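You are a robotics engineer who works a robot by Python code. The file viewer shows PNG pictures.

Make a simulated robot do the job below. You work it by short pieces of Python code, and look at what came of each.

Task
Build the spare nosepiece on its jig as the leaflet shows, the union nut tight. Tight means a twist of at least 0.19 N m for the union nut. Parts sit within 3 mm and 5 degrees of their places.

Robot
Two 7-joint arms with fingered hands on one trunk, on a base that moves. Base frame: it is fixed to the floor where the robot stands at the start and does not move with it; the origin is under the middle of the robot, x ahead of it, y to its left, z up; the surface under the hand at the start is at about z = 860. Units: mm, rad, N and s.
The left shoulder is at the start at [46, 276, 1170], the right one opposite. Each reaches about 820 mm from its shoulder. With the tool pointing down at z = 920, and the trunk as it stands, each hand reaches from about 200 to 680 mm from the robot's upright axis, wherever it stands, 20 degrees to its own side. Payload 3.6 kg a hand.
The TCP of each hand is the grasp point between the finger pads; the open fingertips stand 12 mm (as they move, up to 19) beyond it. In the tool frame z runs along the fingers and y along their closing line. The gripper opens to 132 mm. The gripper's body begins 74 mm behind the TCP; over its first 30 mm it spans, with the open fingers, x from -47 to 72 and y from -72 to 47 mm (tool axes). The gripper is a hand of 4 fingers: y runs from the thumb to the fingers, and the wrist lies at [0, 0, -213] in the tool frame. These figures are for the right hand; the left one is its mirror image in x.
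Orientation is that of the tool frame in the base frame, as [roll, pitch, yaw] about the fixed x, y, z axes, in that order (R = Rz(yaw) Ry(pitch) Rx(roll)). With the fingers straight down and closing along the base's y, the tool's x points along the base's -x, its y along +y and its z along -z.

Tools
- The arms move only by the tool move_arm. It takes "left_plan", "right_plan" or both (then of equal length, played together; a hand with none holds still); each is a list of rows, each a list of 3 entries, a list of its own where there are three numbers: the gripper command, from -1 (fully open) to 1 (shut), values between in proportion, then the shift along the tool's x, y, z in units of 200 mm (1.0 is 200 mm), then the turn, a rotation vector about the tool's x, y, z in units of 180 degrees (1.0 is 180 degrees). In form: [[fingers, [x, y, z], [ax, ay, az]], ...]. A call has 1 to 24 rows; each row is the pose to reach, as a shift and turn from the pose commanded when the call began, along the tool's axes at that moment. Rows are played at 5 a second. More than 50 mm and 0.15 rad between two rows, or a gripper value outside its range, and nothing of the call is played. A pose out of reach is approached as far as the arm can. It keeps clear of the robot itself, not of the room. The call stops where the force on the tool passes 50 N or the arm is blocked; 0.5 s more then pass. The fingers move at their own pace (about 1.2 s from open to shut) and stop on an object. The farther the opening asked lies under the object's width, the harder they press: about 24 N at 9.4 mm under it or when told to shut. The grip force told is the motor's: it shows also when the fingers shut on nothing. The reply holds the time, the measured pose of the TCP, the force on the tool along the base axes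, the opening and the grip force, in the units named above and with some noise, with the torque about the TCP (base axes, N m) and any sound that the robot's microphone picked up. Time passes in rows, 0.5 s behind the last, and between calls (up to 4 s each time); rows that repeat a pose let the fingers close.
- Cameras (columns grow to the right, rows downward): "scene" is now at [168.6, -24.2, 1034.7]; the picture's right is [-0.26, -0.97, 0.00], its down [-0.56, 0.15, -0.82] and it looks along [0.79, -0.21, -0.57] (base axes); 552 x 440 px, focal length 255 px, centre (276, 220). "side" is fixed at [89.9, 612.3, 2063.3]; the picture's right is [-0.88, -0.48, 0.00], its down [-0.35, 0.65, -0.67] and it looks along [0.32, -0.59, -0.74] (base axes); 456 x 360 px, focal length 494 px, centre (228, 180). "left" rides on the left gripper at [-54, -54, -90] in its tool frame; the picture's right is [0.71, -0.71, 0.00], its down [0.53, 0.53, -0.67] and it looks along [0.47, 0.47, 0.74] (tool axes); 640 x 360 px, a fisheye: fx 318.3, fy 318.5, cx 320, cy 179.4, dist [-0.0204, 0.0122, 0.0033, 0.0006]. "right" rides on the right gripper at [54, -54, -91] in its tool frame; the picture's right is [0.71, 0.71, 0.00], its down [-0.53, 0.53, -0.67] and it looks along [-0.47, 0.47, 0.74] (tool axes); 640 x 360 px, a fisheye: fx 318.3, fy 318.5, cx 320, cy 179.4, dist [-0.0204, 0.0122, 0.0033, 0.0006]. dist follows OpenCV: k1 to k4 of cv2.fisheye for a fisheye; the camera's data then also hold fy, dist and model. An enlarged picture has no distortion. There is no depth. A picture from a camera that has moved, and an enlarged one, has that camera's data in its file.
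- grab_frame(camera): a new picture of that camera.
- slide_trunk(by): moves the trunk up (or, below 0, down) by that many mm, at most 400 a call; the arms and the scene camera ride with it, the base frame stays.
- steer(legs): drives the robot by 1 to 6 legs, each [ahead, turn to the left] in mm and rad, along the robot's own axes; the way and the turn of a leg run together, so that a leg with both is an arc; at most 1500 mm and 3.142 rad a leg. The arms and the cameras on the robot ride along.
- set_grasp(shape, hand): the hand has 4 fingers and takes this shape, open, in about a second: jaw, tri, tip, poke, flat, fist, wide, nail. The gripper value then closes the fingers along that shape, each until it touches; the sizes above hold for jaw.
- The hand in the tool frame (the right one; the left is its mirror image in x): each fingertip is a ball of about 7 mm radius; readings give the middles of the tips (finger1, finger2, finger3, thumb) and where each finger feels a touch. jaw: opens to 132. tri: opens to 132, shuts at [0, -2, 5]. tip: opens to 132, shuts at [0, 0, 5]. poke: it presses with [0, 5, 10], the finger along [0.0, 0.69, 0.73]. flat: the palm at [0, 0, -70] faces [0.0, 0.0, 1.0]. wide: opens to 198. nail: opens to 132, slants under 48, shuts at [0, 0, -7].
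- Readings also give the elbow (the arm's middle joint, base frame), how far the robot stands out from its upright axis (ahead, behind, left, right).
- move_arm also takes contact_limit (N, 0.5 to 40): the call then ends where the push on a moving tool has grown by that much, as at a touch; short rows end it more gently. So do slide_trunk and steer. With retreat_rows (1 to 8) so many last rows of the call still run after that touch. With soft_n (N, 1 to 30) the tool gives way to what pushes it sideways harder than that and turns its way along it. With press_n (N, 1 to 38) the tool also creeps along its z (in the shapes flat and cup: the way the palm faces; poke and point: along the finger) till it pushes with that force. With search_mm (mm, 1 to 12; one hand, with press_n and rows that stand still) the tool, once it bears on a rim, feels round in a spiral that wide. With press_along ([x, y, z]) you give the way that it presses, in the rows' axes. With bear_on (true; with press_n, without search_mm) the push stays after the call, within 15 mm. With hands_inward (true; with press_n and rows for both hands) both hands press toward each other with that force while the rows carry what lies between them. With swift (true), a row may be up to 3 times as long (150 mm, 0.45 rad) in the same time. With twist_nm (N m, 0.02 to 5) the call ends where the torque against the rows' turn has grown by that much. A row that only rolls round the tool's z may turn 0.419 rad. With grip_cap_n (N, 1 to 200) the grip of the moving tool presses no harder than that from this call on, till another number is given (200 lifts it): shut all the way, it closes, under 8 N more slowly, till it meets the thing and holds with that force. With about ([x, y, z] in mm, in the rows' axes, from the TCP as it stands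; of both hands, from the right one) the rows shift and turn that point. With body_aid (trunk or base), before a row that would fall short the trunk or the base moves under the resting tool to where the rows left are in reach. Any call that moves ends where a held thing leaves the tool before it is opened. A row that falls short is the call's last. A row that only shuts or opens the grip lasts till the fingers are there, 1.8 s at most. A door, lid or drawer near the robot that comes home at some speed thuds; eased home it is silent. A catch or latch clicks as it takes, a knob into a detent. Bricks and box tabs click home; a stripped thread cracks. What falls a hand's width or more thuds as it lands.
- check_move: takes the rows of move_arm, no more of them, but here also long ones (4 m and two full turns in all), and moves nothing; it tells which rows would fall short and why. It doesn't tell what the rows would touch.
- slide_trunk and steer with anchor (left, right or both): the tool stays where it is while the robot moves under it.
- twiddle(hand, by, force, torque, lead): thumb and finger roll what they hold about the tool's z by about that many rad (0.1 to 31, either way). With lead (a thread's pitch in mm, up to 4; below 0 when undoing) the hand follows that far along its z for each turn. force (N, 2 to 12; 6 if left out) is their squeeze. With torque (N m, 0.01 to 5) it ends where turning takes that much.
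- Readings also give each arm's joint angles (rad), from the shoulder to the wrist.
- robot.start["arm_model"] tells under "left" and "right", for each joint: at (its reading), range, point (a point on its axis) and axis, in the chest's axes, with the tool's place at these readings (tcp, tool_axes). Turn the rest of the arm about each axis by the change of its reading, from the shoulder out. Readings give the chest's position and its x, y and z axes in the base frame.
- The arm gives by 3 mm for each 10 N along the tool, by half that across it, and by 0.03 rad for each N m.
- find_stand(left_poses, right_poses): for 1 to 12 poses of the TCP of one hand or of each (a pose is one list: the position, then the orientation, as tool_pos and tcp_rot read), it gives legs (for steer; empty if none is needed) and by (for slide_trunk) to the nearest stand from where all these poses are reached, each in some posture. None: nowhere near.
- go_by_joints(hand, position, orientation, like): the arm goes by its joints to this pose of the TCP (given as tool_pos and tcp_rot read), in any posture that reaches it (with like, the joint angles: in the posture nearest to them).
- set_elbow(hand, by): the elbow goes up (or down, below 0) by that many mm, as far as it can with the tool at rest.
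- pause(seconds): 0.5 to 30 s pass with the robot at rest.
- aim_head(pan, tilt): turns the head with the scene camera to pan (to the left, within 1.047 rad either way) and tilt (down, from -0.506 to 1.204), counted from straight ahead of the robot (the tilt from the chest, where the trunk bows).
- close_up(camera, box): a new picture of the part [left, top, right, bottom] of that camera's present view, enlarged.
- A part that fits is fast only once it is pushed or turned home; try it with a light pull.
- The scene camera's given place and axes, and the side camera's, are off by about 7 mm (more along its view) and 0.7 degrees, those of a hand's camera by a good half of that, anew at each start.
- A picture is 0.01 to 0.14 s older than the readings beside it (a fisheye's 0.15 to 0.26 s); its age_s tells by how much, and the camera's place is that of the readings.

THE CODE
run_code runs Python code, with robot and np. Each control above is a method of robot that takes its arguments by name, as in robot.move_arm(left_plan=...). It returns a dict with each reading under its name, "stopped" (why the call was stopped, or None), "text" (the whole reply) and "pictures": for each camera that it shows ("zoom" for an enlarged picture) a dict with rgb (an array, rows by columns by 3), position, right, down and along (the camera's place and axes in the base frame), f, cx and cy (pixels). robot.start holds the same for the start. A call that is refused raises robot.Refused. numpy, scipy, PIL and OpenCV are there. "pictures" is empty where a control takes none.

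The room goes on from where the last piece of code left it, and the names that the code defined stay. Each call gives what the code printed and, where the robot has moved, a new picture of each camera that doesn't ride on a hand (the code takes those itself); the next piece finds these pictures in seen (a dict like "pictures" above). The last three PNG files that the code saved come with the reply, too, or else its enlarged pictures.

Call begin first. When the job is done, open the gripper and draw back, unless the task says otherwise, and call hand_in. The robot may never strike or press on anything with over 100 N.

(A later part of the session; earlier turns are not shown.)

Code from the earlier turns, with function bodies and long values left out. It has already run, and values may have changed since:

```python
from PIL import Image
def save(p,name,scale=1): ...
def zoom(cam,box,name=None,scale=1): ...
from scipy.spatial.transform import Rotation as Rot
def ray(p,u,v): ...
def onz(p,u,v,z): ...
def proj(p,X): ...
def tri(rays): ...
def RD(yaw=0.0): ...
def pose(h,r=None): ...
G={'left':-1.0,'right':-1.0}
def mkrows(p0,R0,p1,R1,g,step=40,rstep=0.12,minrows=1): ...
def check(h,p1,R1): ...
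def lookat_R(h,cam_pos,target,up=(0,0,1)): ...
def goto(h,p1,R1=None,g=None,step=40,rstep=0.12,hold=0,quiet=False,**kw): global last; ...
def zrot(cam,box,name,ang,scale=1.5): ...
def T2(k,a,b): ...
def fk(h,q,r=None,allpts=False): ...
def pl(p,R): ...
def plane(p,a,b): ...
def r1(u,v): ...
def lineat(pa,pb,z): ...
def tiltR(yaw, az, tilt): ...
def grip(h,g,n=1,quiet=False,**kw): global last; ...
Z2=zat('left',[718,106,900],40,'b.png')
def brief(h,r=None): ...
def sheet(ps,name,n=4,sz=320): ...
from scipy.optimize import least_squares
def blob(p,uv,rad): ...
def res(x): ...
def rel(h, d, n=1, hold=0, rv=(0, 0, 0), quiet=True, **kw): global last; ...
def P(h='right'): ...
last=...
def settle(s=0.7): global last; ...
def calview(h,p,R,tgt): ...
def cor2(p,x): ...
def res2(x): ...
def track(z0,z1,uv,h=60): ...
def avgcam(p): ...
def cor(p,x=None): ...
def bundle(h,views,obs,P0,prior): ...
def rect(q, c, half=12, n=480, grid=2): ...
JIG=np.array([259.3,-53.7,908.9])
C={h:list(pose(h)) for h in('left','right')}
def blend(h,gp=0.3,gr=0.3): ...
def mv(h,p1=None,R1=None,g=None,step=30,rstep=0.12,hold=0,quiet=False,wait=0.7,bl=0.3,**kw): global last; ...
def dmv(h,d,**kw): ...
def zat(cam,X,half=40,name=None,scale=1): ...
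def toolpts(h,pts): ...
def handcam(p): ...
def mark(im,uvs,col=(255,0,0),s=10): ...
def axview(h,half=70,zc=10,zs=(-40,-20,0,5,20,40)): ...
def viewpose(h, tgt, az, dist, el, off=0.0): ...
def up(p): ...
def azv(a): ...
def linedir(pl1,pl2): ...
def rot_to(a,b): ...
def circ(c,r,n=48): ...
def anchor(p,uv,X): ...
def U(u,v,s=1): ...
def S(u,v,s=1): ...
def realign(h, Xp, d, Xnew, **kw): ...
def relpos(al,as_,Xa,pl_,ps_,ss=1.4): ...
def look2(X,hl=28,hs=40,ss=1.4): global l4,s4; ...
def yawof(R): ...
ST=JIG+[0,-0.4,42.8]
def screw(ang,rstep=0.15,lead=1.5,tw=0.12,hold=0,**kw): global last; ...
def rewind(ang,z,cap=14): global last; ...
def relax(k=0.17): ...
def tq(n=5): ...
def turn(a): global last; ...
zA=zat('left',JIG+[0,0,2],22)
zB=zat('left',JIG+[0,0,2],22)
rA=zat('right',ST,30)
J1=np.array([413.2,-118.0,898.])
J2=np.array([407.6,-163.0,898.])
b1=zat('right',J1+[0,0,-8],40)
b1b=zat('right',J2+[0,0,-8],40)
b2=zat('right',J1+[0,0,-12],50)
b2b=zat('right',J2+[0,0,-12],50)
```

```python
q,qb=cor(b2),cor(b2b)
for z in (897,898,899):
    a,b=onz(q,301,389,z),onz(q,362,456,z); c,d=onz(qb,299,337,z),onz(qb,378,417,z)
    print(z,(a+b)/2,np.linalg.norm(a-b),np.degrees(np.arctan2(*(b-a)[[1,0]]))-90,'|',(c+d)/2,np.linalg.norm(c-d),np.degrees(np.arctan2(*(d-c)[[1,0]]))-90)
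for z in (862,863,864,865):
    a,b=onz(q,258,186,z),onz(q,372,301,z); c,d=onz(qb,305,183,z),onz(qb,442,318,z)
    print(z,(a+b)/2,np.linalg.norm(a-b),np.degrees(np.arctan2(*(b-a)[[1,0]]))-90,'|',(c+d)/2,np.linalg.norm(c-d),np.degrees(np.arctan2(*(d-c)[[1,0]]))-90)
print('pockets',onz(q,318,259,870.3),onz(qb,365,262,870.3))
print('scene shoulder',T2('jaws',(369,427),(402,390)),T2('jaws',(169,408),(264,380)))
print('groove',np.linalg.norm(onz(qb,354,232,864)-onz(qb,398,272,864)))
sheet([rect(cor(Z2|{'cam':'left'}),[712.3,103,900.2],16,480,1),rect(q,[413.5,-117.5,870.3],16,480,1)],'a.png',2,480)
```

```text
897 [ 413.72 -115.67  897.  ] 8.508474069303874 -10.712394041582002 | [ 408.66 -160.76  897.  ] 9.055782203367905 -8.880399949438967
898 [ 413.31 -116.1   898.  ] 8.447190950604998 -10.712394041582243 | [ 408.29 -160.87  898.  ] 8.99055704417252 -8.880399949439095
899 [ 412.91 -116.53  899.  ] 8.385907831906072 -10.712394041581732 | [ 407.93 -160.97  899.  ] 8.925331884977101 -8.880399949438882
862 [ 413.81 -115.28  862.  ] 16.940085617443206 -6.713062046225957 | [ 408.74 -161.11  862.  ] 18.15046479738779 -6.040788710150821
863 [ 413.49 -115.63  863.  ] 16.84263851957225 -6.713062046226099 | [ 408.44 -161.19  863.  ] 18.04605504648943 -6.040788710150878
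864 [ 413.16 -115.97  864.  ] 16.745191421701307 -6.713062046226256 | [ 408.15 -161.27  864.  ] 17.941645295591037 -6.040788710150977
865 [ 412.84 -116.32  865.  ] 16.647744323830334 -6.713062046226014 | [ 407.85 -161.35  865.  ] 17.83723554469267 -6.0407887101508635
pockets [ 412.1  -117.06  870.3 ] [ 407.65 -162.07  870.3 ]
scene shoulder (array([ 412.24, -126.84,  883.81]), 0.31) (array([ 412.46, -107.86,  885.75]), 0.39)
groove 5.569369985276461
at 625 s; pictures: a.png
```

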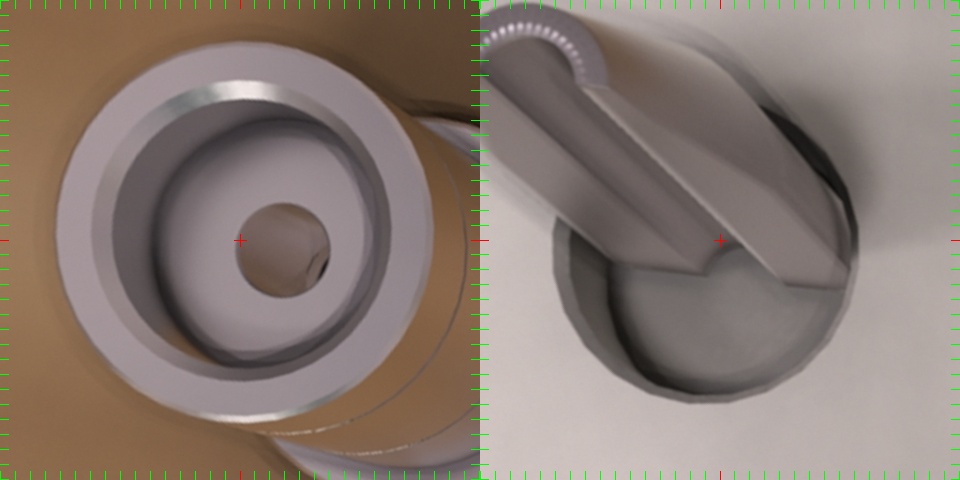

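```python
YJ=np.radians(-6.5)
XP=azv(-6.5); YP=azv(83.5)
J1=np.array([413.0,-116.6,0]); J2=np.array([407.9,-161.5,0])
mv('right',J1+1.2*XP+[0,0,960],RD(YJ),step=20,quiet=True)
last=robot.set_grasp(shape='tip',hand='right'); G['right']=-1
mv('right',g=0.62,hold=3,quiet=True,grip_cap_n=10); print(last['right_fingertips'])
mv('right',J1+1.2*XP+[0,0,912],RD(YJ),step=8,quiet=True)
mv('right',J1+1.2*XP+[0,0,887],RD(YJ),step=2,contact_limit=2.5,bl=0)
print(last['right_fingertips'])
z,q,im=axview('right',80); s1=zat('scene',J1+[0,0,885],35)
save(np.hstack([im,np.pad(np.array(Image.fromarray(s1['rgb']).resize((773,616),Image.LANCZOS)),((0,24),(0,0),(0,0)))]),'a.png')
```

```text
[[93.2, -0.1, -5.3], [-0.6, 18.9, 5.0], [-95.1, -0.2, -7.6], [0.6, -18.9, 5.5]]
t=636.9 right p=[ 413.2 -115.5  887.9] tilt=[-4  0] yaw=-6.6 F=[1.3, 0.3, -0.1] T=[0.01, -0.01, 0.02] w=25.7 gf=0.0 j7=2.66  right_mean force: [0.01, -0.34, 0.27]
[[93.0, 0.3, -6.5], [-0.6, 18.9, 5.0], [-95.1, -0.2, -7.6], [0.6, -18.9, 5.5]]
at 637 s; pictures: scene, side, a.png
```

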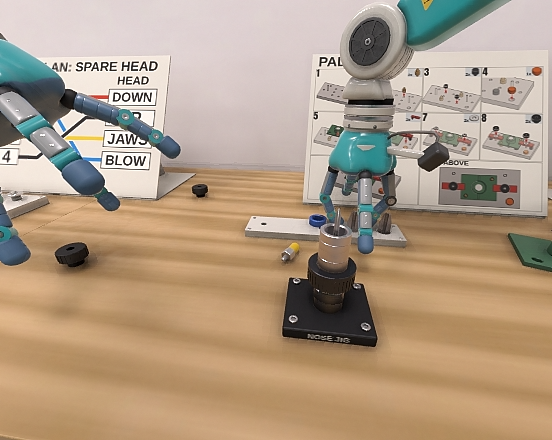

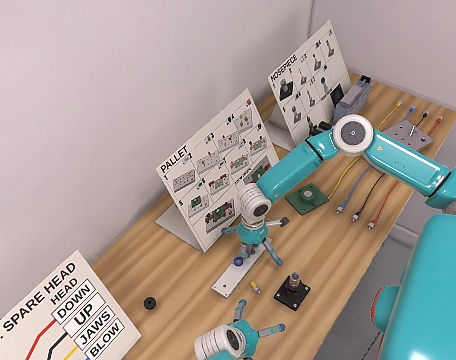

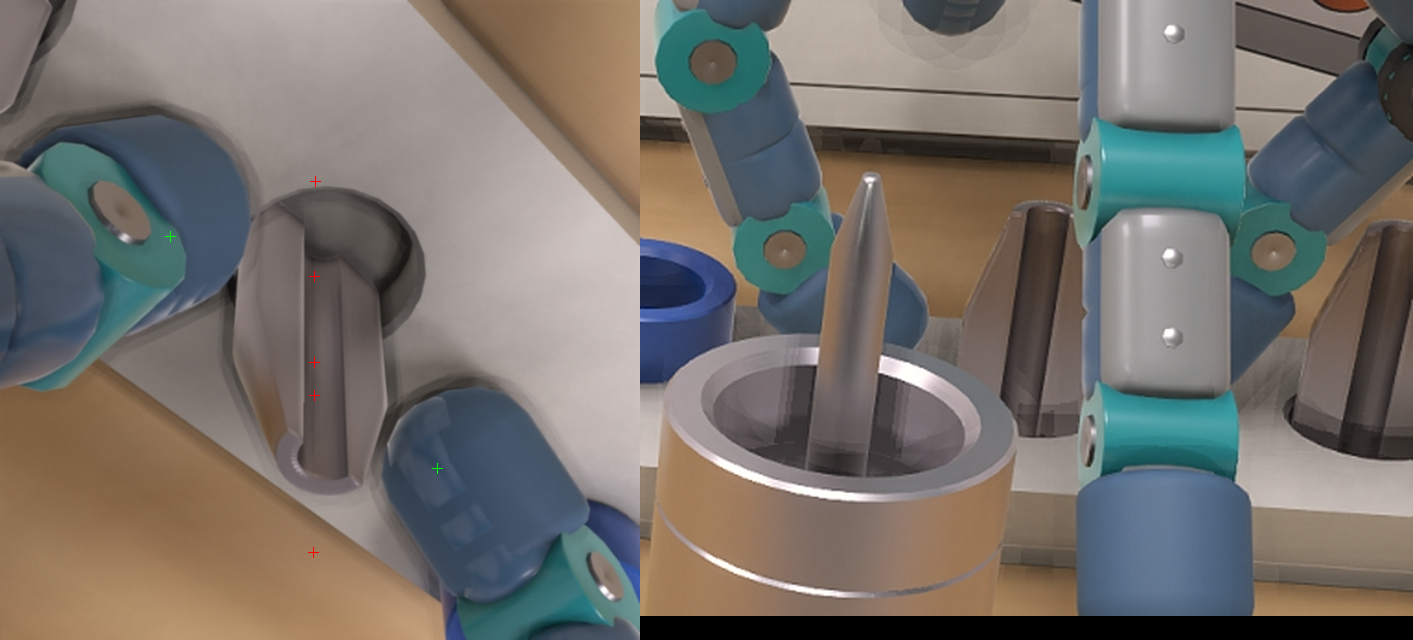

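```python
def hs(X,half=80,hs_=35,zc=10,marks=True):
    global z,q,s1
    z,q,im=axview('right',half,zc=zc); s1=zat('scene',X,hs_)
    save(np.hstack([im if marks else z['rgb'],np.pad(np.array(Image.fromarray(s1['rgb']).resize((773,616),Image.LANCZOS)),((0,24),(0,0),(0,0)))]),'a.png')
dmv('right',-0.7*YP,bl=0,quiet=True)
mv('right',g=1,hold=4,bl=0,grip_cap_n=7); print(last['right_fingertips'])
hs(J1+[0,0,885])
```

```text
t=640.4 right p=[ 414.1 -116.   887.2] tilt=[-4  0] yaw=-6.6 F=[0.3, -0.1, 0.2] T=[-0.03, 0.01, -0.02] w=15.1 gf=6.4 j7=2.66  right_mean force: [0.01, -0.46, 0.04] right_touch: [-, [1.6, 9.2, 5.0], -, [1.8, -7.6, 5.0]]
[[85.7, 0.7, 0.8], [0.5, 14.2, 5.2], [-81.3, 0.2, 1.7], [-0.6, -12.1, 5.9]]
at 640 s; pictures: scene, side, a.png
```

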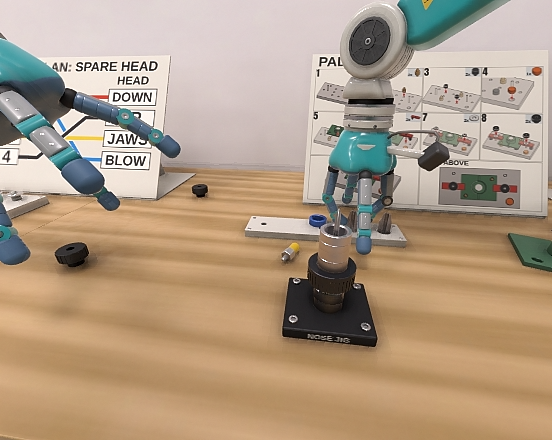

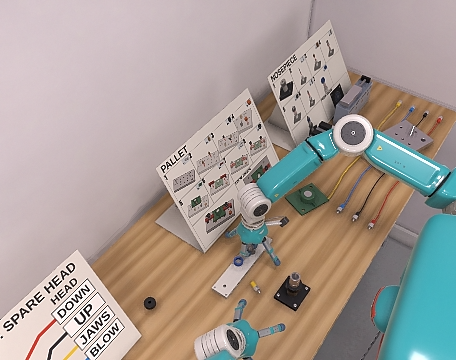

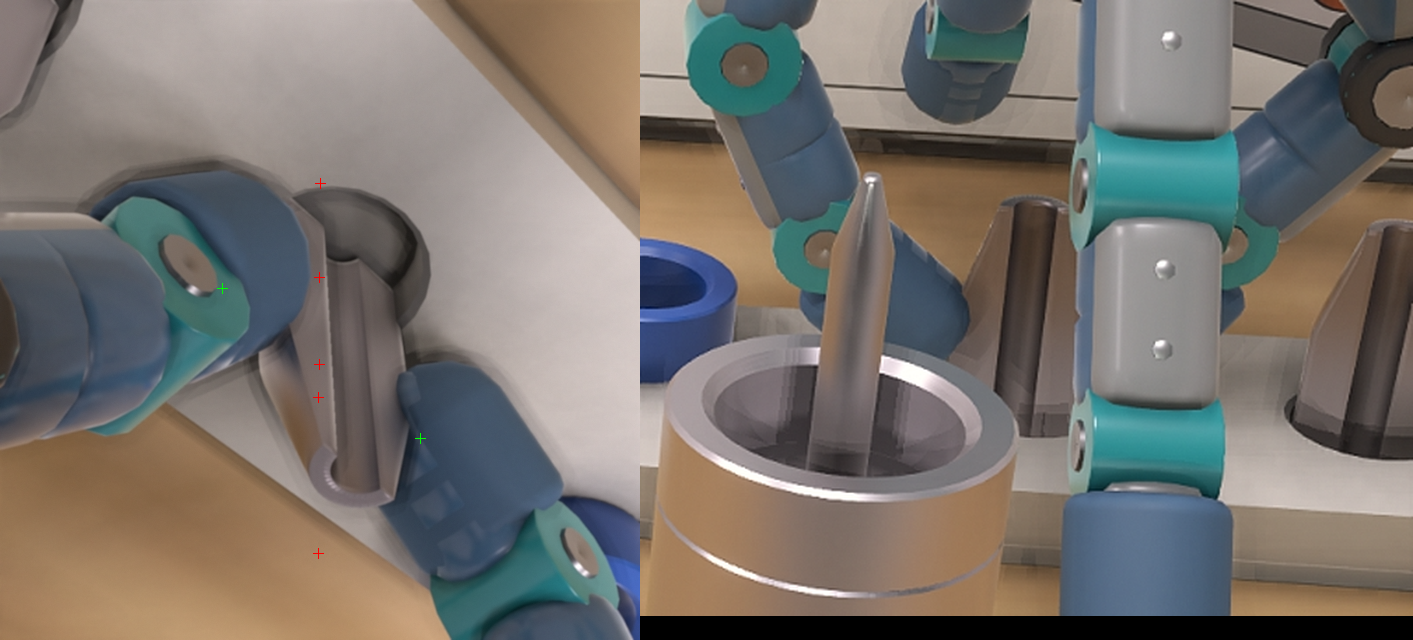

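```python
settle(0.5); brief('right')
mv('right',g=0.62,hold=3,bl=0)
hs(J1+[0,0,885])
```

```text
t=640.9 right p=[ 414.1 -116.   887.2] tilt=[-4  0] yaw=-6.6 F=[-1.1, 0.7, -0.3] T=[-0.01, -0.01, 0.0] w=15.1 gf=6.0 j7=2.66  right_mean force: [0.27, -0.33, -0.35] right_touch: [-, [1.8, 8.3, 5.2], -, [1.1, -7.6, 5.7]]
t=643.5 right p=[ 414.1 -115.9  886.8] tilt=[-4  0] yaw=-6.6 F=[0.4, 0.2, 0.0] T=[0.0, 0.0, -0.01] w=25.9 gf=0.0 j7=2.66  right_mean force: [0.02, -0.1, -0.38]
at 644 s; pictures: scene, side, a.png
```

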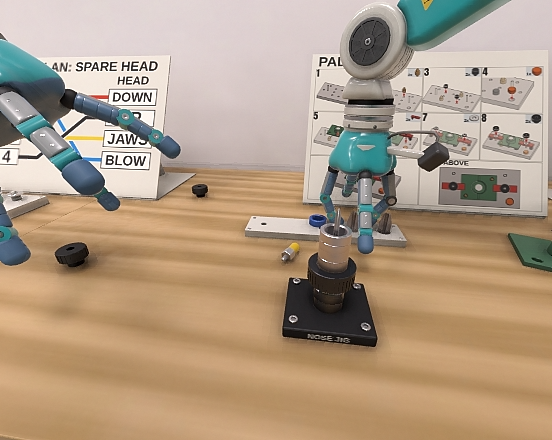

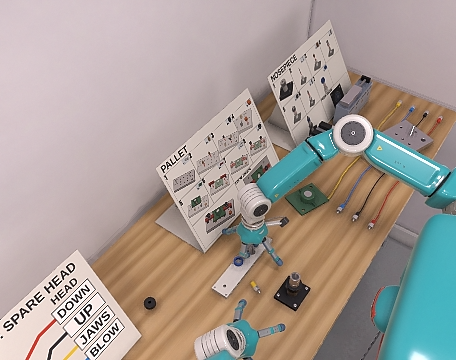

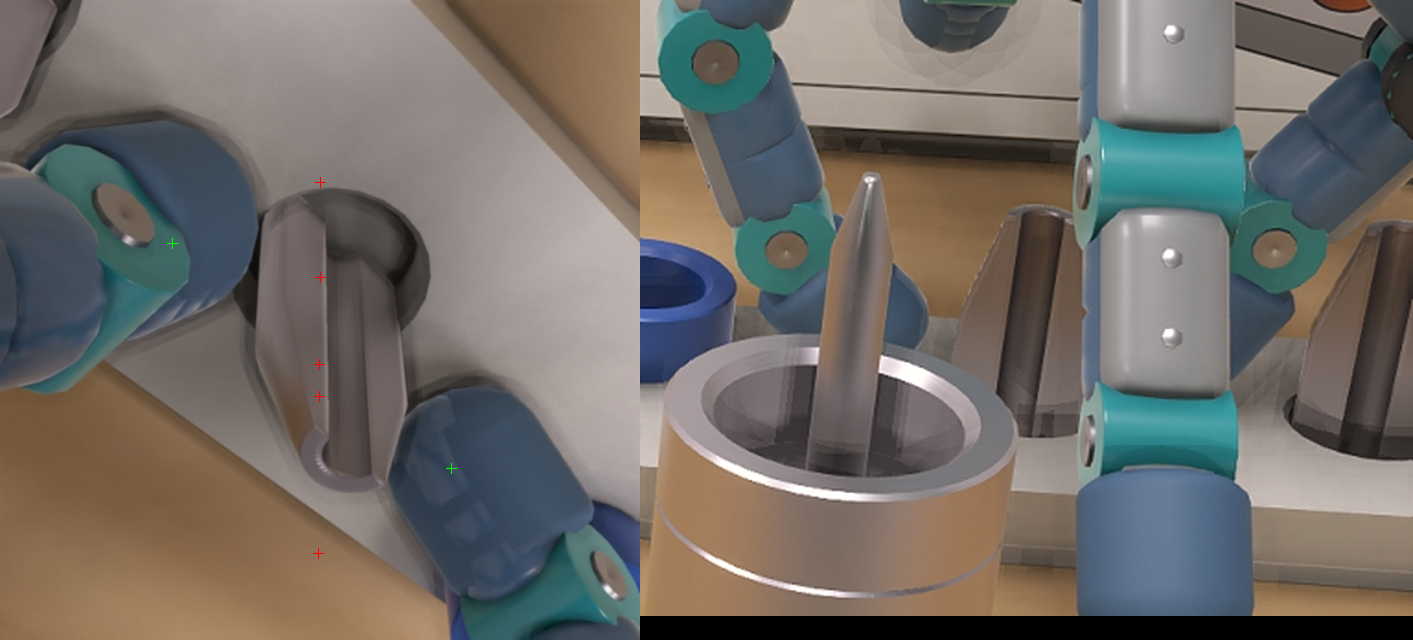

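```python
dmv('right',-3.3*XP-0.3*YP,bl=0,step=1.5)
z0_,q0_,im0=axview('right',80)
mv('right',g=1,hold=4,bl=0,grip_cap_n=7); print(last['right_fingertips'])
z,q,im=axview('right',80)
save(np.hstack([im0,im]),'b.png')
s1=zat('scene',J1+[0,0,885],35,'a.png')
```

```text
t=645.2 right p=[ 410.7 -115.4  887.3] tilt=[-4  0] yaw=-6.6 F=[0.4, -0.3, 1.1] T=[0.02, -0.01, 0.03] w=25.9 gf=0.0 j7=2.674  right_mean force: [-0.23, 0.17, -0.09]
t=646.8 right p=[ 410.6 -115.4  887.3] tilt=[-4  0] yaw=-6.6 F=[0.0, 0.3, -0.9] T=[-0.01, 0.0, 0.01] w=9.7 gf=7.2 j7=2.674 stopped in row 3 (right hand): the held thing left the tool; the commanded pose is now the measured one right_mean force: [-0.35, 0.12, -0.07]
t=647.9 right p=[ 410.5 -115.5  887.5] tilt=[-4  0] yaw=-6.6 F=[-0.4, -0.1, 0.5] T=[0.0, 0.03, -0.01] w=0.0 gf=4.9 j7=2.674  right_mean force: [-0.6, -0.09, 1.26]
[[91.7, -0.1, -6.1], [0.7, 3.9, 4.0], [-92.2, 0.7, -5.8], [-0.1, -4.9, 4.7]]
at 648 s; pictures: scene, side, b.png, a.png
```

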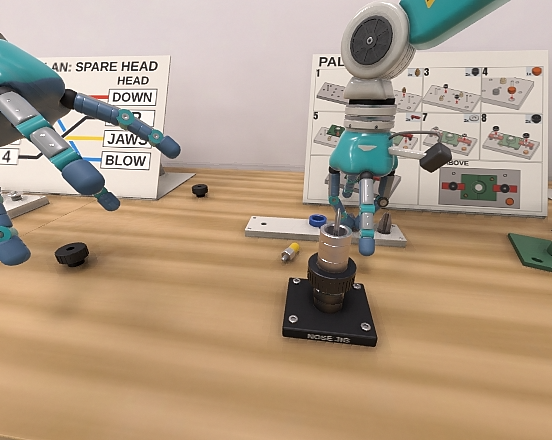

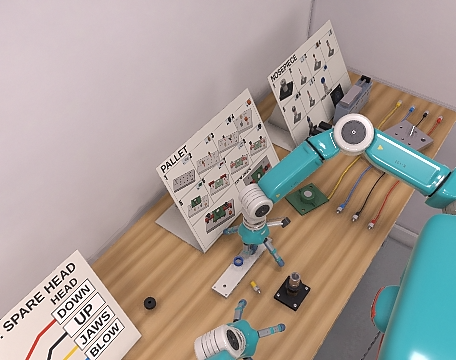

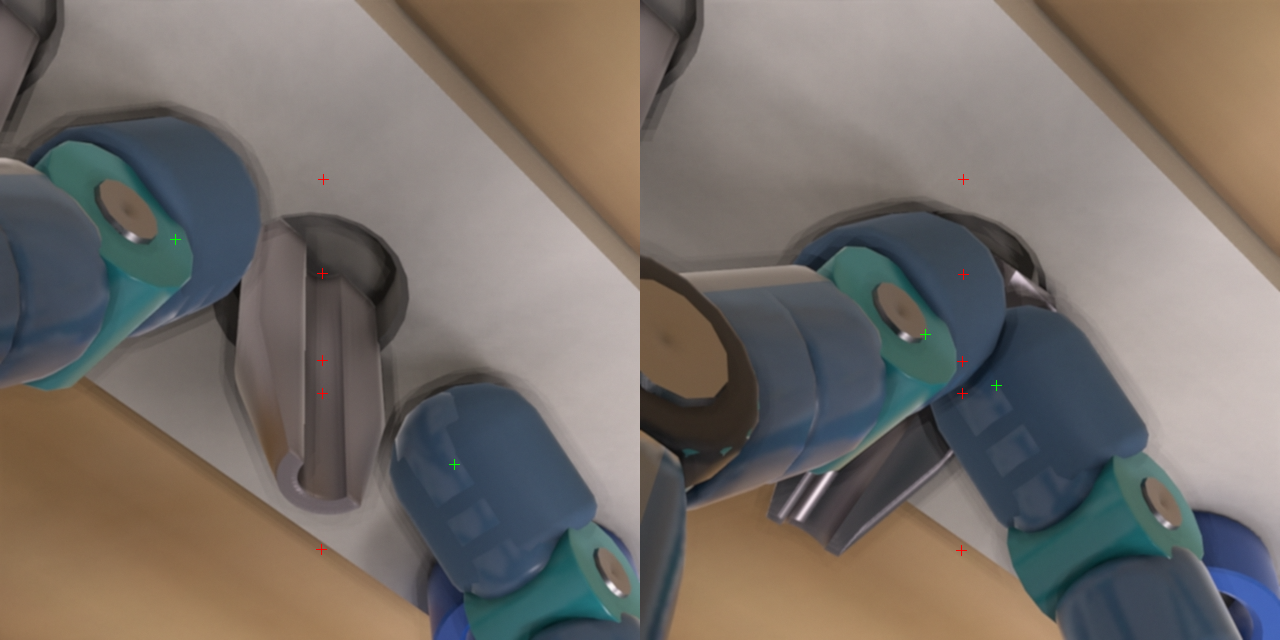

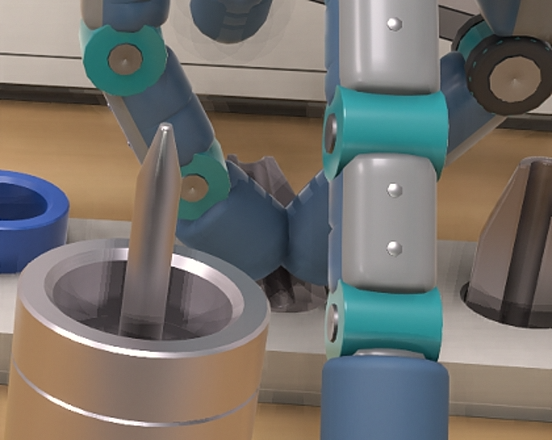

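```python
pL2,RL2=viewpose('left',[418,-117,880],-100,400,17)
print(pL2,check('left',pL2,RL2)[:100])
mv('left',pL2,RL2,step=20)
l1=zat('left',[418,-117,882],28); save(up(l1),'a.png',1.4)
print(last['right_fingertips'],last.get('right_touch'))
```

```text
[464.89 148.92 958.79] every row is in reach
left fingertips at the last pose, as now bent (base frame): [[422.0, 200.0, 92
t=651.1 left p=[465.2 147.4 958.8] tilt=[ -90 -514] yaw=120.5 F=[-1.1, -0.3, -0.5] T=[-0.01, -0.02, 0.02] w=131.7 gf=0.0 j7=0.984  left_mean force: [0.0, 0.21, -0.2]
[[84.7, -0.2, -1.0], [-0.1, 4.0, 4.7], [-84.4, 0.6, -0.8], [-0.3, -6.1, 4.9]] None
at 651 s; pictures: scene, side, a.png
```

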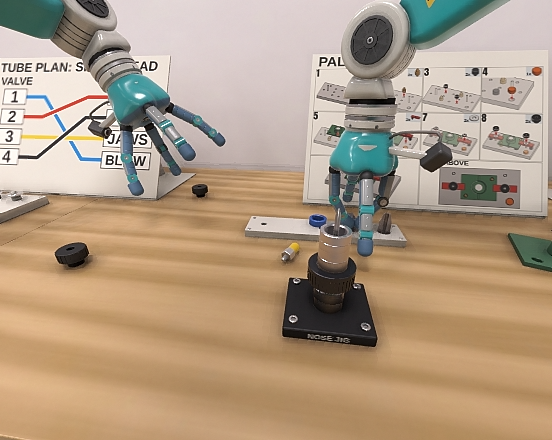

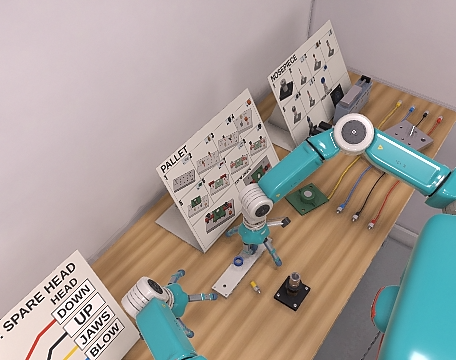

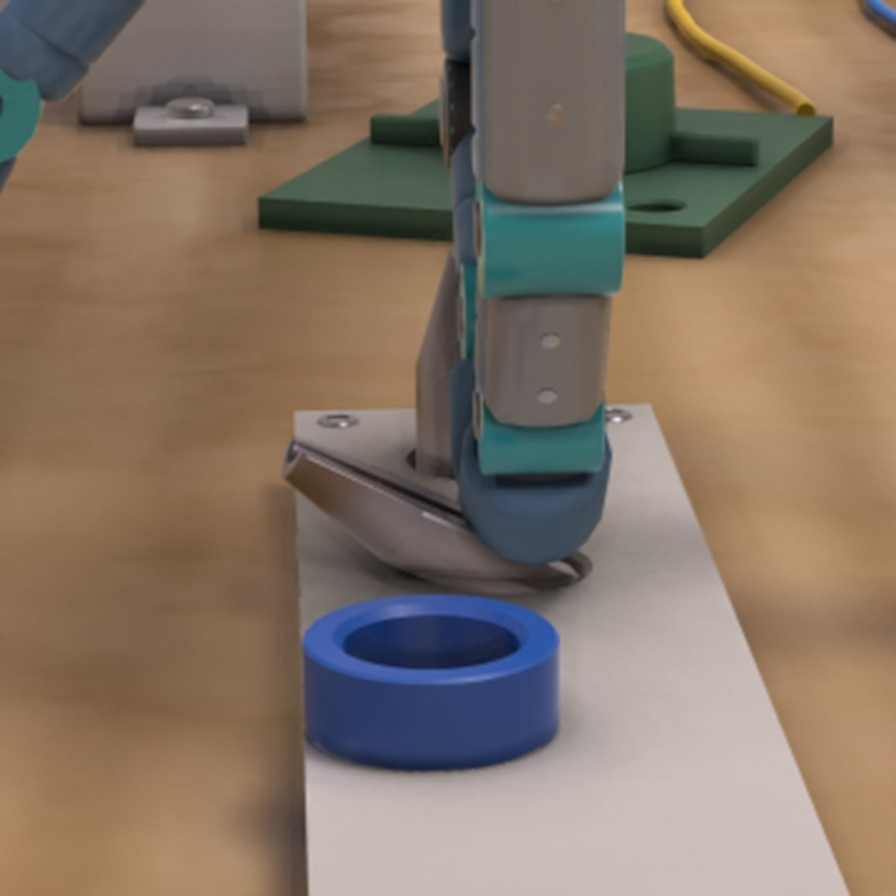

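```python
C['right']=list(pose('right'))
dmv('right',[0,0,35],step=4,bl=0,quiet=True)
mv('right',[420,-116,925],RD(YJ),g=0.5,step=5)
l1=zat('left',[420,-117,878],22); r1_=zat('right',[422,-117,876],55); s1=zat('scene',[420,-117,878],30)
save(np.hstack([up(l1),r1_['rgb']]),'a.png'); save(s1,'b.png',1.4)
```

```text
t=655.7 right p=[ 421.7 -115.9  924.4] tilt=[-4 -2] yaw=-6.4 F=[0.0, 0.1, -0.7] T=[0.02, 0.03, 0.0] w=33.2 gf=0.0 j7=2.627  right_mean force: [-0.23, -0.26, -0.26]
at 656 s; pictures: scene, side, a.png, b.png
```

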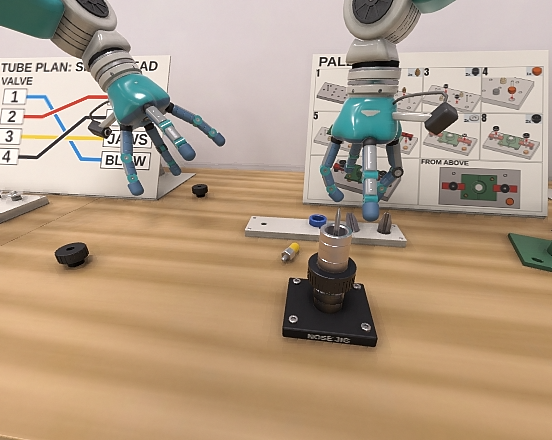

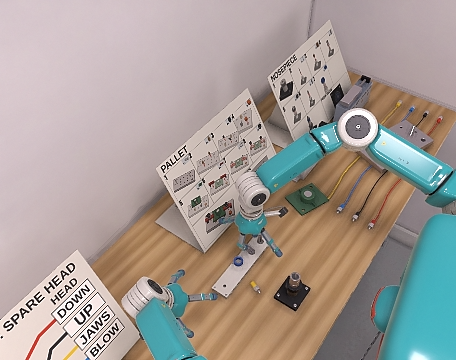

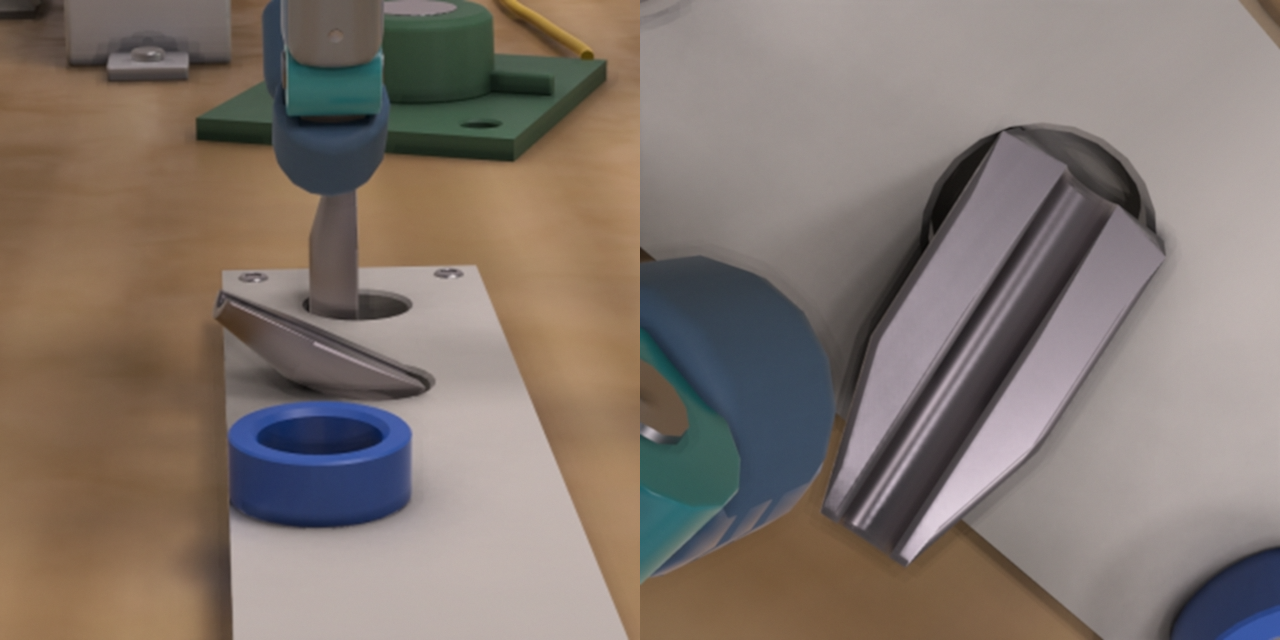

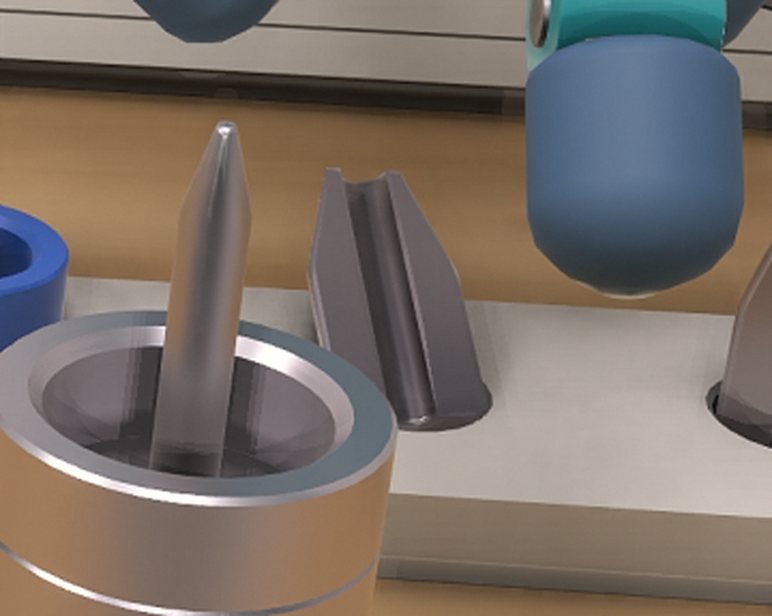

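```python
JM=np.array([[0,-9,0],[0,9,0],[0,-9,20],[0,9,20],[0,-4.5,34],[0,4.5,34.]])
def fitjaw(views,p0,R0,model=JM):
    def rs(x):
        R=Rot.from_rotvec(x[3:]).as_matrix()@R0; X=x[:3]+model@R.T; out=[]
        for q,pts in views:
            for i,uv in pts.items(): out+=list((proj(q,X[i])-uv)/q['f']*np.linalg.norm(X[i]-q['position']))
        return np.array(out)
    s=least_squares(rs,np.r_[p0,0,0,0]); R=Rot.from_rotvec(s.x[3:]).as_matrix()@R0
    print('jaw origin',s.x[:3],'axis',R[:,2],'back',R[:,0],'lateral',R[:,1],'rms',np.sqrt(np.mean(s.fun**2)).round(2))
    return s.x[:3],R
qr=cor(r1_)
ptsr={0:(364,131),1:(525,253),2:(237,342),3:(391,453),4:(182,512),5:(267,564)}
Ri=Rot.from_euler('y',1.1).as_matrix()
pj,Rj=fitjaw([(qr,ptsr)],[408,-117,872],Ri)
print(pj+JM@Rj.T, onz(qr,400,215,870.3))
qs=anchor(s1,S(432,392,1.4),[412.1,-117.0,870.3])
pj,Rj=fitjaw([(qr,ptsr),(qs,{2:S(459,275,1.4),3:S(311,268,1.4),4:S(400,172,1.4),5:S(327,168,1.4)})],pj,Rj)
print(pj+JM@Rj.T); print('tilt',np.degrees(np.arccos(Rj[2,2])),'azimuth',np.degrees(np.arctan2(Rj[1,2],Rj[0,2])))
```

```text
jaw origin [ 405.62 -116.39  874.54] axis [0.91 0.02 0.42] back [ 0.42 -0.11 -0.9 ] lateral [ 0.03  0.99 -0.11] rms 0.19
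[[ 405.36 -125.33  875.49]
 [ 405.87 -107.44  873.59]
 [ 423.49 -124.95  883.94]
 [ 424.   -107.06  882.04]
 [ 436.3  -120.21  889.38]
 [ 436.56 -111.27  888.43]] [ 410.79 -117.    870.3 ]
jaw origin [ 407.79 -114.76  870.1 ] axis [0.88 0.02 0.47] back [ 0.47  0.05 -0.88] lateral [-0.04  1.    0.04] rms 0.68
[[ 408.19 -123.75  869.77]
 [ 407.39 -105.78  870.42]
 [ 425.8  -123.31  879.24]
 [ 425.   -105.34  879.89]
 [ 437.93 -118.51  886.02]
 [ 437.53 -109.52  886.35]]
tilt 61.75248326571088 azimuth 1.4319051653767092
at 656 s; pictures: none, as the robot has not moved
```

```python
PK=onz(qr,1040-640,222,870.3); print('pocket',PK)
def fitjaw2(views,p0,R0,free=True):
    def mod(x): return np.array([[0,-9,0],[0,9,0],[0,-9,x[6]],[0,9,x[6]],[0,-4.5,x[7]],[0,4.5,x[7]]])
    def rs(x):
        R=Rot.from_rotvec(x[3:6]).as_matrix()@R0; X=x[:3]+mod(x)@R.T; out=[]
        for q,pts,w in views:
            for i,uv in pts.items(): out+=list(w*(proj(q,X[i])-uv)/q['f']*np.linalg.norm(X[i]-q['position']))
        return np.array(out)
    s=least_squares(rs,np.r_[p0,0,0,0,21,35]); R=Rot.from_rotvec(s.x[3:6]).as_matrix()@R0
    print('origin',s.x[:3],'axis',R[:,2],'back',R[:,0],'lat',R[:,1],'L',s.x[6:],'res',s.fun.round(1))
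    print('tilt',np.degrees(np.arccos(R[2,2])),'azimuth',np.degrees(np.arctan2(R[1,2],R[0,2])))
    return s.x[:3],R,mod(s.x)
qs=anchor(s1,S(432,392,1.4),PK); ql=anchor(l1,U(378,382),PK)
pj,Rj,M=fitjaw2([(qr,ptsr,1),(qs,{2:S(459,275,1.4),3:S(311,268,1.4),4:S(400,172,1.4),5:S(327,168,1.4)},0.5),(ql,{3:U(313,343),5:U(227,303),1:U(422,386)},0.5)],pj,Rj)
im=l1['rgb'].copy(); mark(im,proj(ql,pj+M@Rj.T)); im2=s1['rgb'].copy(); mark(im2,proj(qs,pj+M@Rj.T))
save(up(im)[220:460,170:490],'a.png',3); print(pj+M@Rj.T)
```

```text
pocket [ 411.27 -116.6   870.3 ]
origin [ 406.69 -115.21  870.87] axis [0.9  0.02 0.43] back [ 0.42  0.12 -0.9 ] lat [-0.07  0.99  0.1 ] L [20.4  35.11] res [-0.2  0.   0.5  0.2 -0.6 -0.   0.8  0.2  0.2  0.2  0.2  0.4  0.6 -0.1  0.8 -0.3  0.5  0.3  0.6  0.3  0.2 -0.4  0.3 -0.6  0.  -0.4]
tilt 64.66084150051816 azimuth 1.474550599323616
[[ 407.36 -124.13  869.95]
 [ 406.02 -106.28  871.8 ]
 [ 425.79 -123.66  878.68]
 [ 424.45 -105.8   880.53]
 [ 438.75 -118.85  885.44]
 [ 438.08 -109.92  886.36]]
at 656 s; pictures: a.png
```

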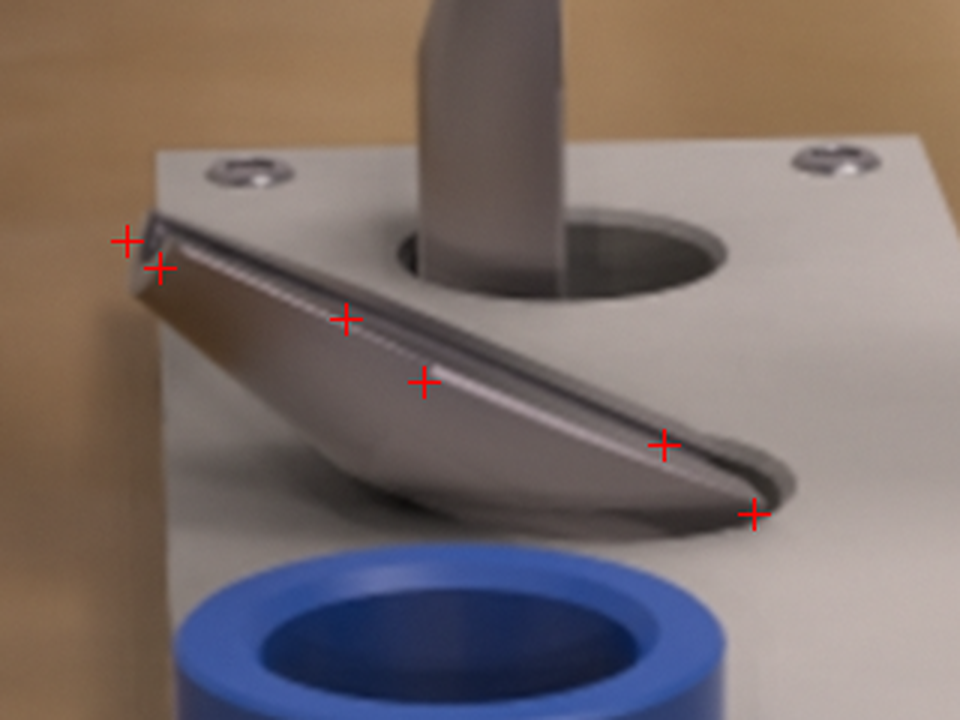

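```python
GP=np.array([429.6,-114.4,0])
mv('right',GP+[0,0,900],RD(np.radians(2.5)),g=0.65,step=5,quiet=True)
mv('right',GP+[0,0,884],RD(np.radians(2.5)),step=1,contact_limit=2.5,bl=0)
print(last['right_fingertips'])
l1=zat('left',[424,-116,880],22); z,q,im=axview('right',80); s1=zat('scene',[424,-116,880],35)
save(np.hstack([up(l1),im]),'a.png'); save(s1,'b.png',1.4)
```

```text
t=662.5 right p=[ 430.1 -113.   884.2] tilt=[ 3 -1] yaw=2.2 F=[0.5, -0.6, -0.6] T=[0.01, -0.04, 0.02] w=23.7 gf=0.1 j7=2.466  right_mean force: [0.02, 0.06, 0.53]
[[93.8, 0.3, -7.9], [0.3, 17.6, 5.0], [-94.4, -0.1, -6.9], [0.0, -18.1, 4.8]]
at 662 s; pictures: scene, side, a.png, b.png
```

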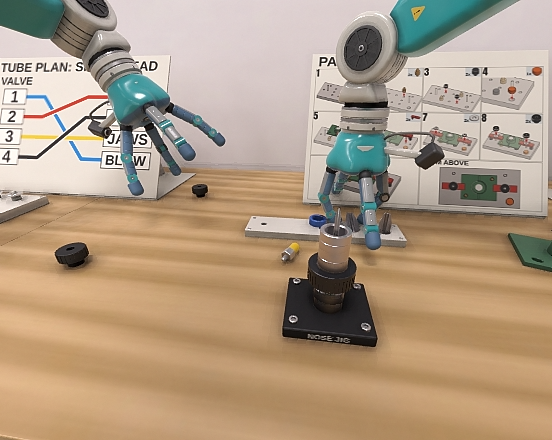

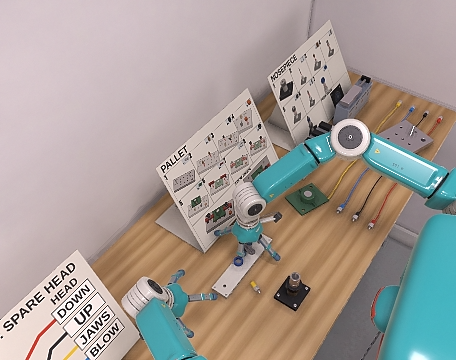

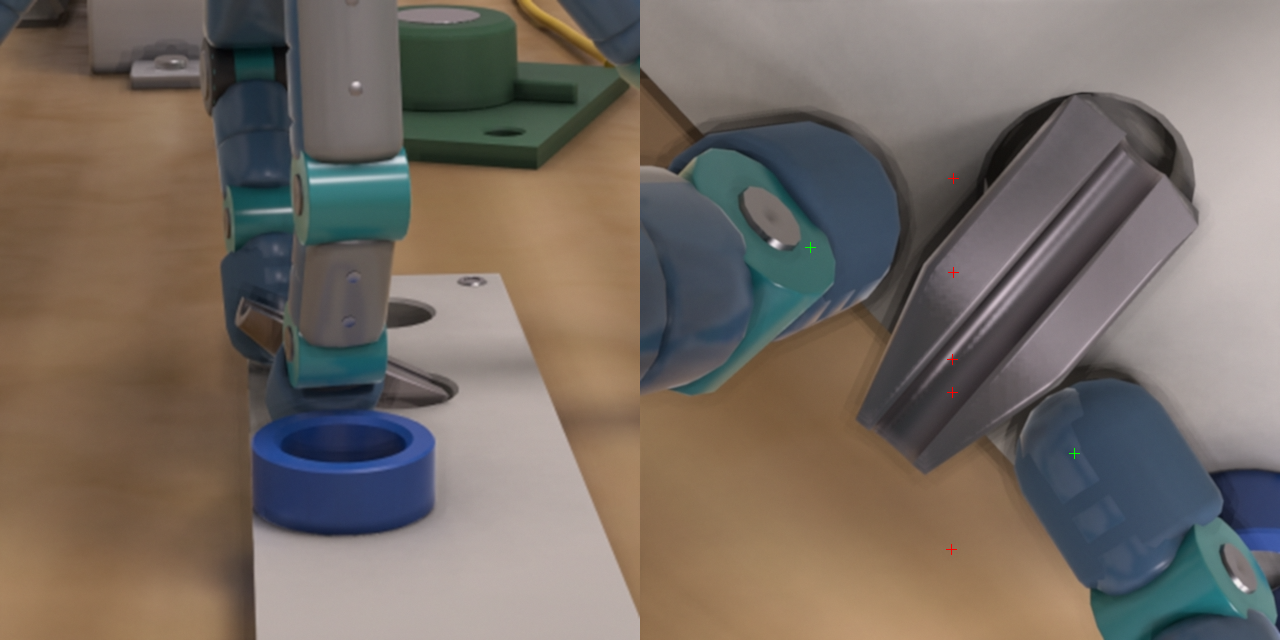

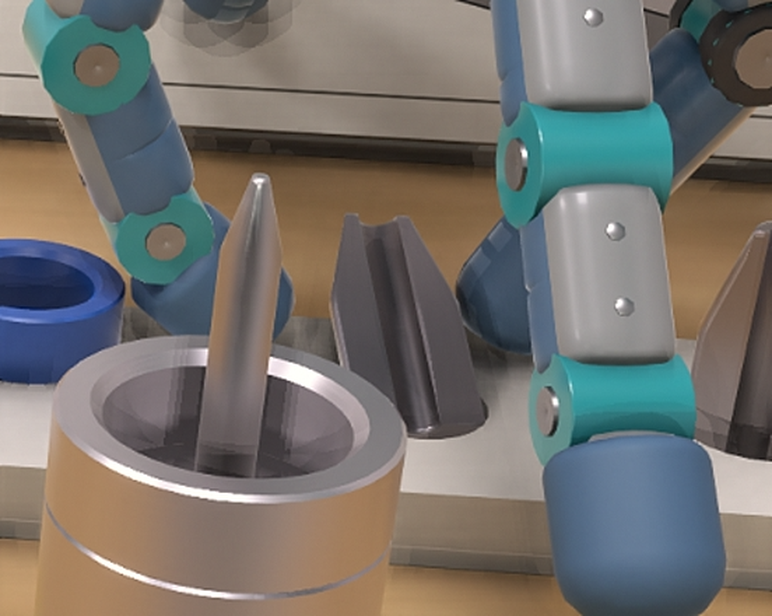

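```python
JM=np.array([[0,-9,0],[0,9,0],[0,-9,20],[0,9,20],[0,-4.5,35],[0,4.5,35.]])
pts={0:(440,95),1:(556,222),2:(286,264),3:(418,383),4:(219,420),5:(286,472)}
Rt=pose('right')[1]
pt_,Rt_=fitjaw([(q,pts)],Rt.T@(pj-pose('right')[0]),Rt.T@Rj,JM)
print(pt_+JM@Rt_.T, 's=24',pt_+24*Rt_[:,2])
# with the height fixed from the earlier fit
for i in pts:
    zt=pose('right')[0][2]-(pj+M@Rj.T)[i][2]
    o,d=ray(q,*pts[i]); print(i,o+d*(zt-o[2])/d[2])
```

```text
jaw origin [24.03  0.17 13.16] axis [-0.89 -0.03 -0.45] back [-0.45 -0.01  0.89] lateral [-0.03  1.   -0.01] rms 0.16
[[24.3  -8.82 13.24]
 [23.76  9.17 13.09]
 [ 6.46 -9.44  4.21]
 [ 5.92  8.56  4.06]
 [-7.05 -5.4  -2.6 ]
 [-7.32  3.6  -2.67]] s=24 [ 2.62 -0.56  2.33]
0 [24.08 -8.13 14.25]
1 [23.98  8.59 12.4 ]
2 [ 5.72 -9.24  5.52]
3 [5.96 8.44 3.67]
4 [-7.91 -4.56 -1.24]
5 [-7.59  3.98 -2.16]
at 662 s; pictures: none, as the robot has not moved
```

```python
dmv('right',C['right'][1]@np.array([1.2,-1.2,0]),bl=0,step=1,quiet=True)
for i in range(4):
    dmv('right',[0,0,-0.5],bl=0,quiet=True)
    if last.get('right_touch') or last['right_mean force'][2]>0.9: break
brief('right')
mv('right',g=0.7,hold=2,bl=0); print(last['right_fingertips'])
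l1=zat('left',[424,-116,880],22); z,q,im=axview('right',80); s1=zat('scene',[424,-116,880],35)
save(im,'a.png'); save(s1,'b.png',1.4)
```

```text
t=666.2 right p=[ 428.5 -115.4  882.6] tilt=[3 1] yaw=2.2 F=[-0.4, 0.7, 2.2] T=[0.02, 0.03, 0.0] w=23.2 gf=0.0 j7=2.471  right_mean force: [0.17, 0.37, 1.87] right_touch: [-, [1.5, 17.0, 13.0], -, -]
t=668.0 right p=[ 428.4 -115.6  882.6] tilt=[ 3 -1] yaw=2.2 F=[-0.7, 0.7, 3.2] T=[-0.02, 0.0, -0.04] w=19.3 gf=0.1 j7=2.471  right_mean force: [-0.22, 0.52, 2.32] right_touch: [-, [1.1, 15.0, 12.5], -, [0.8, -18.5, 13.1]]
[[96.5, 0.2, -10.0], [-0.1, 17.3, 4.8], [-95.9, 0.2, -9.3], [0.1, -17.0, 5.4]]
at 668 s; pictures: scene, side, a.png, b.png
```

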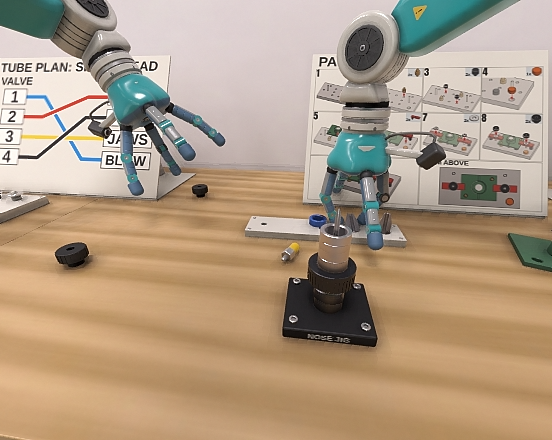

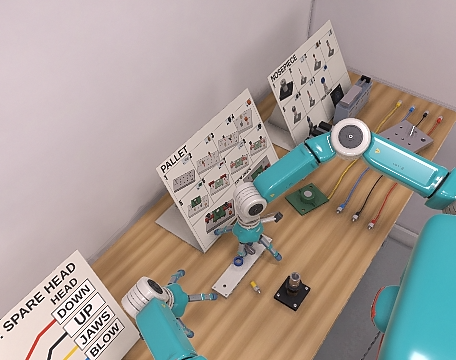

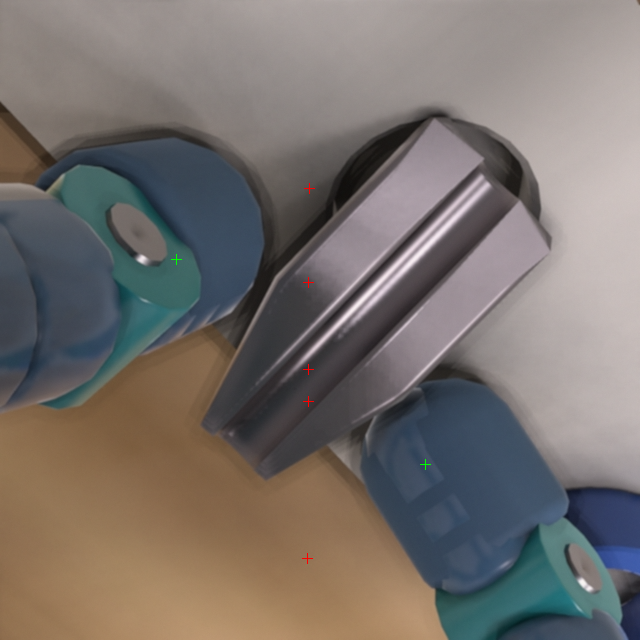

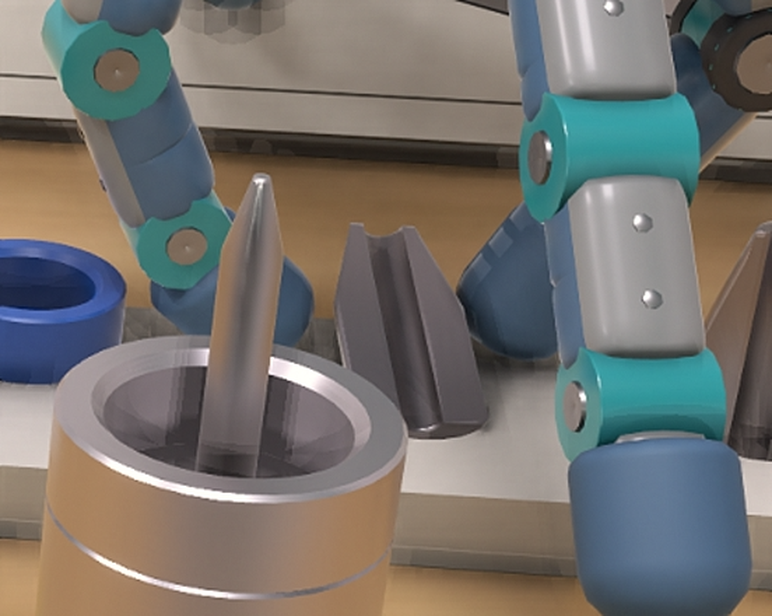

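```python
pts={0:(437,117),1:(551,246),2:(272,280),3:(408,396),4:(203,427),5:(267,478)}
pt_,Rt_=fitjaw([(q,pts)],pt_,Rt_,JM); print('s=25',pt_+25*Rt_[:,2])
dmv('right',C['right'][1]@np.array([0,-0.5,0])+[0,0,0.3],bl=0,quiet=True)
mv('right',g=1,hold=5,bl=0,grip_cap_n=5); print(last['right_fingertips'])
l1=zat('left',[424,-116,880],22); z,q,im=axview('right',80); s1=zat('scene',[424,-116,880],35)
save(im,'a.png'); save(s1,'b.png',1.4)
```

```text
jaw origin [23.82  0.28 11.21] axis [-0.94 -0.03 -0.34] back [-0.34 -0.01  0.94] lateral [-0.03  1.   -0.01] rms 0.21
s=25 [ 0.36 -0.59  2.63]
t=671.4 right p=[ 428.6 -116.1  882.5] tilt=[ 3 -3] yaw=2.3 F=[1.0, -0.4, 1.5] T=[0.02, 0.02, 0.03] w=10.7 gf=2.9 j7=2.47  right_mean force: [0.86, -0.42, 1.43] right_touch: [-, [2.2, 8.7, 6.0], -, [1.7, -7.3, 6.9]]
[[86.2, -0.8, -3.1], [-0.2, 13.1, 4.8], [-83.5, -0.2, 0.6], [-0.1, -11.5, 5.0]]
at 671 s; pictures: scene, side, a.png, b.png
```

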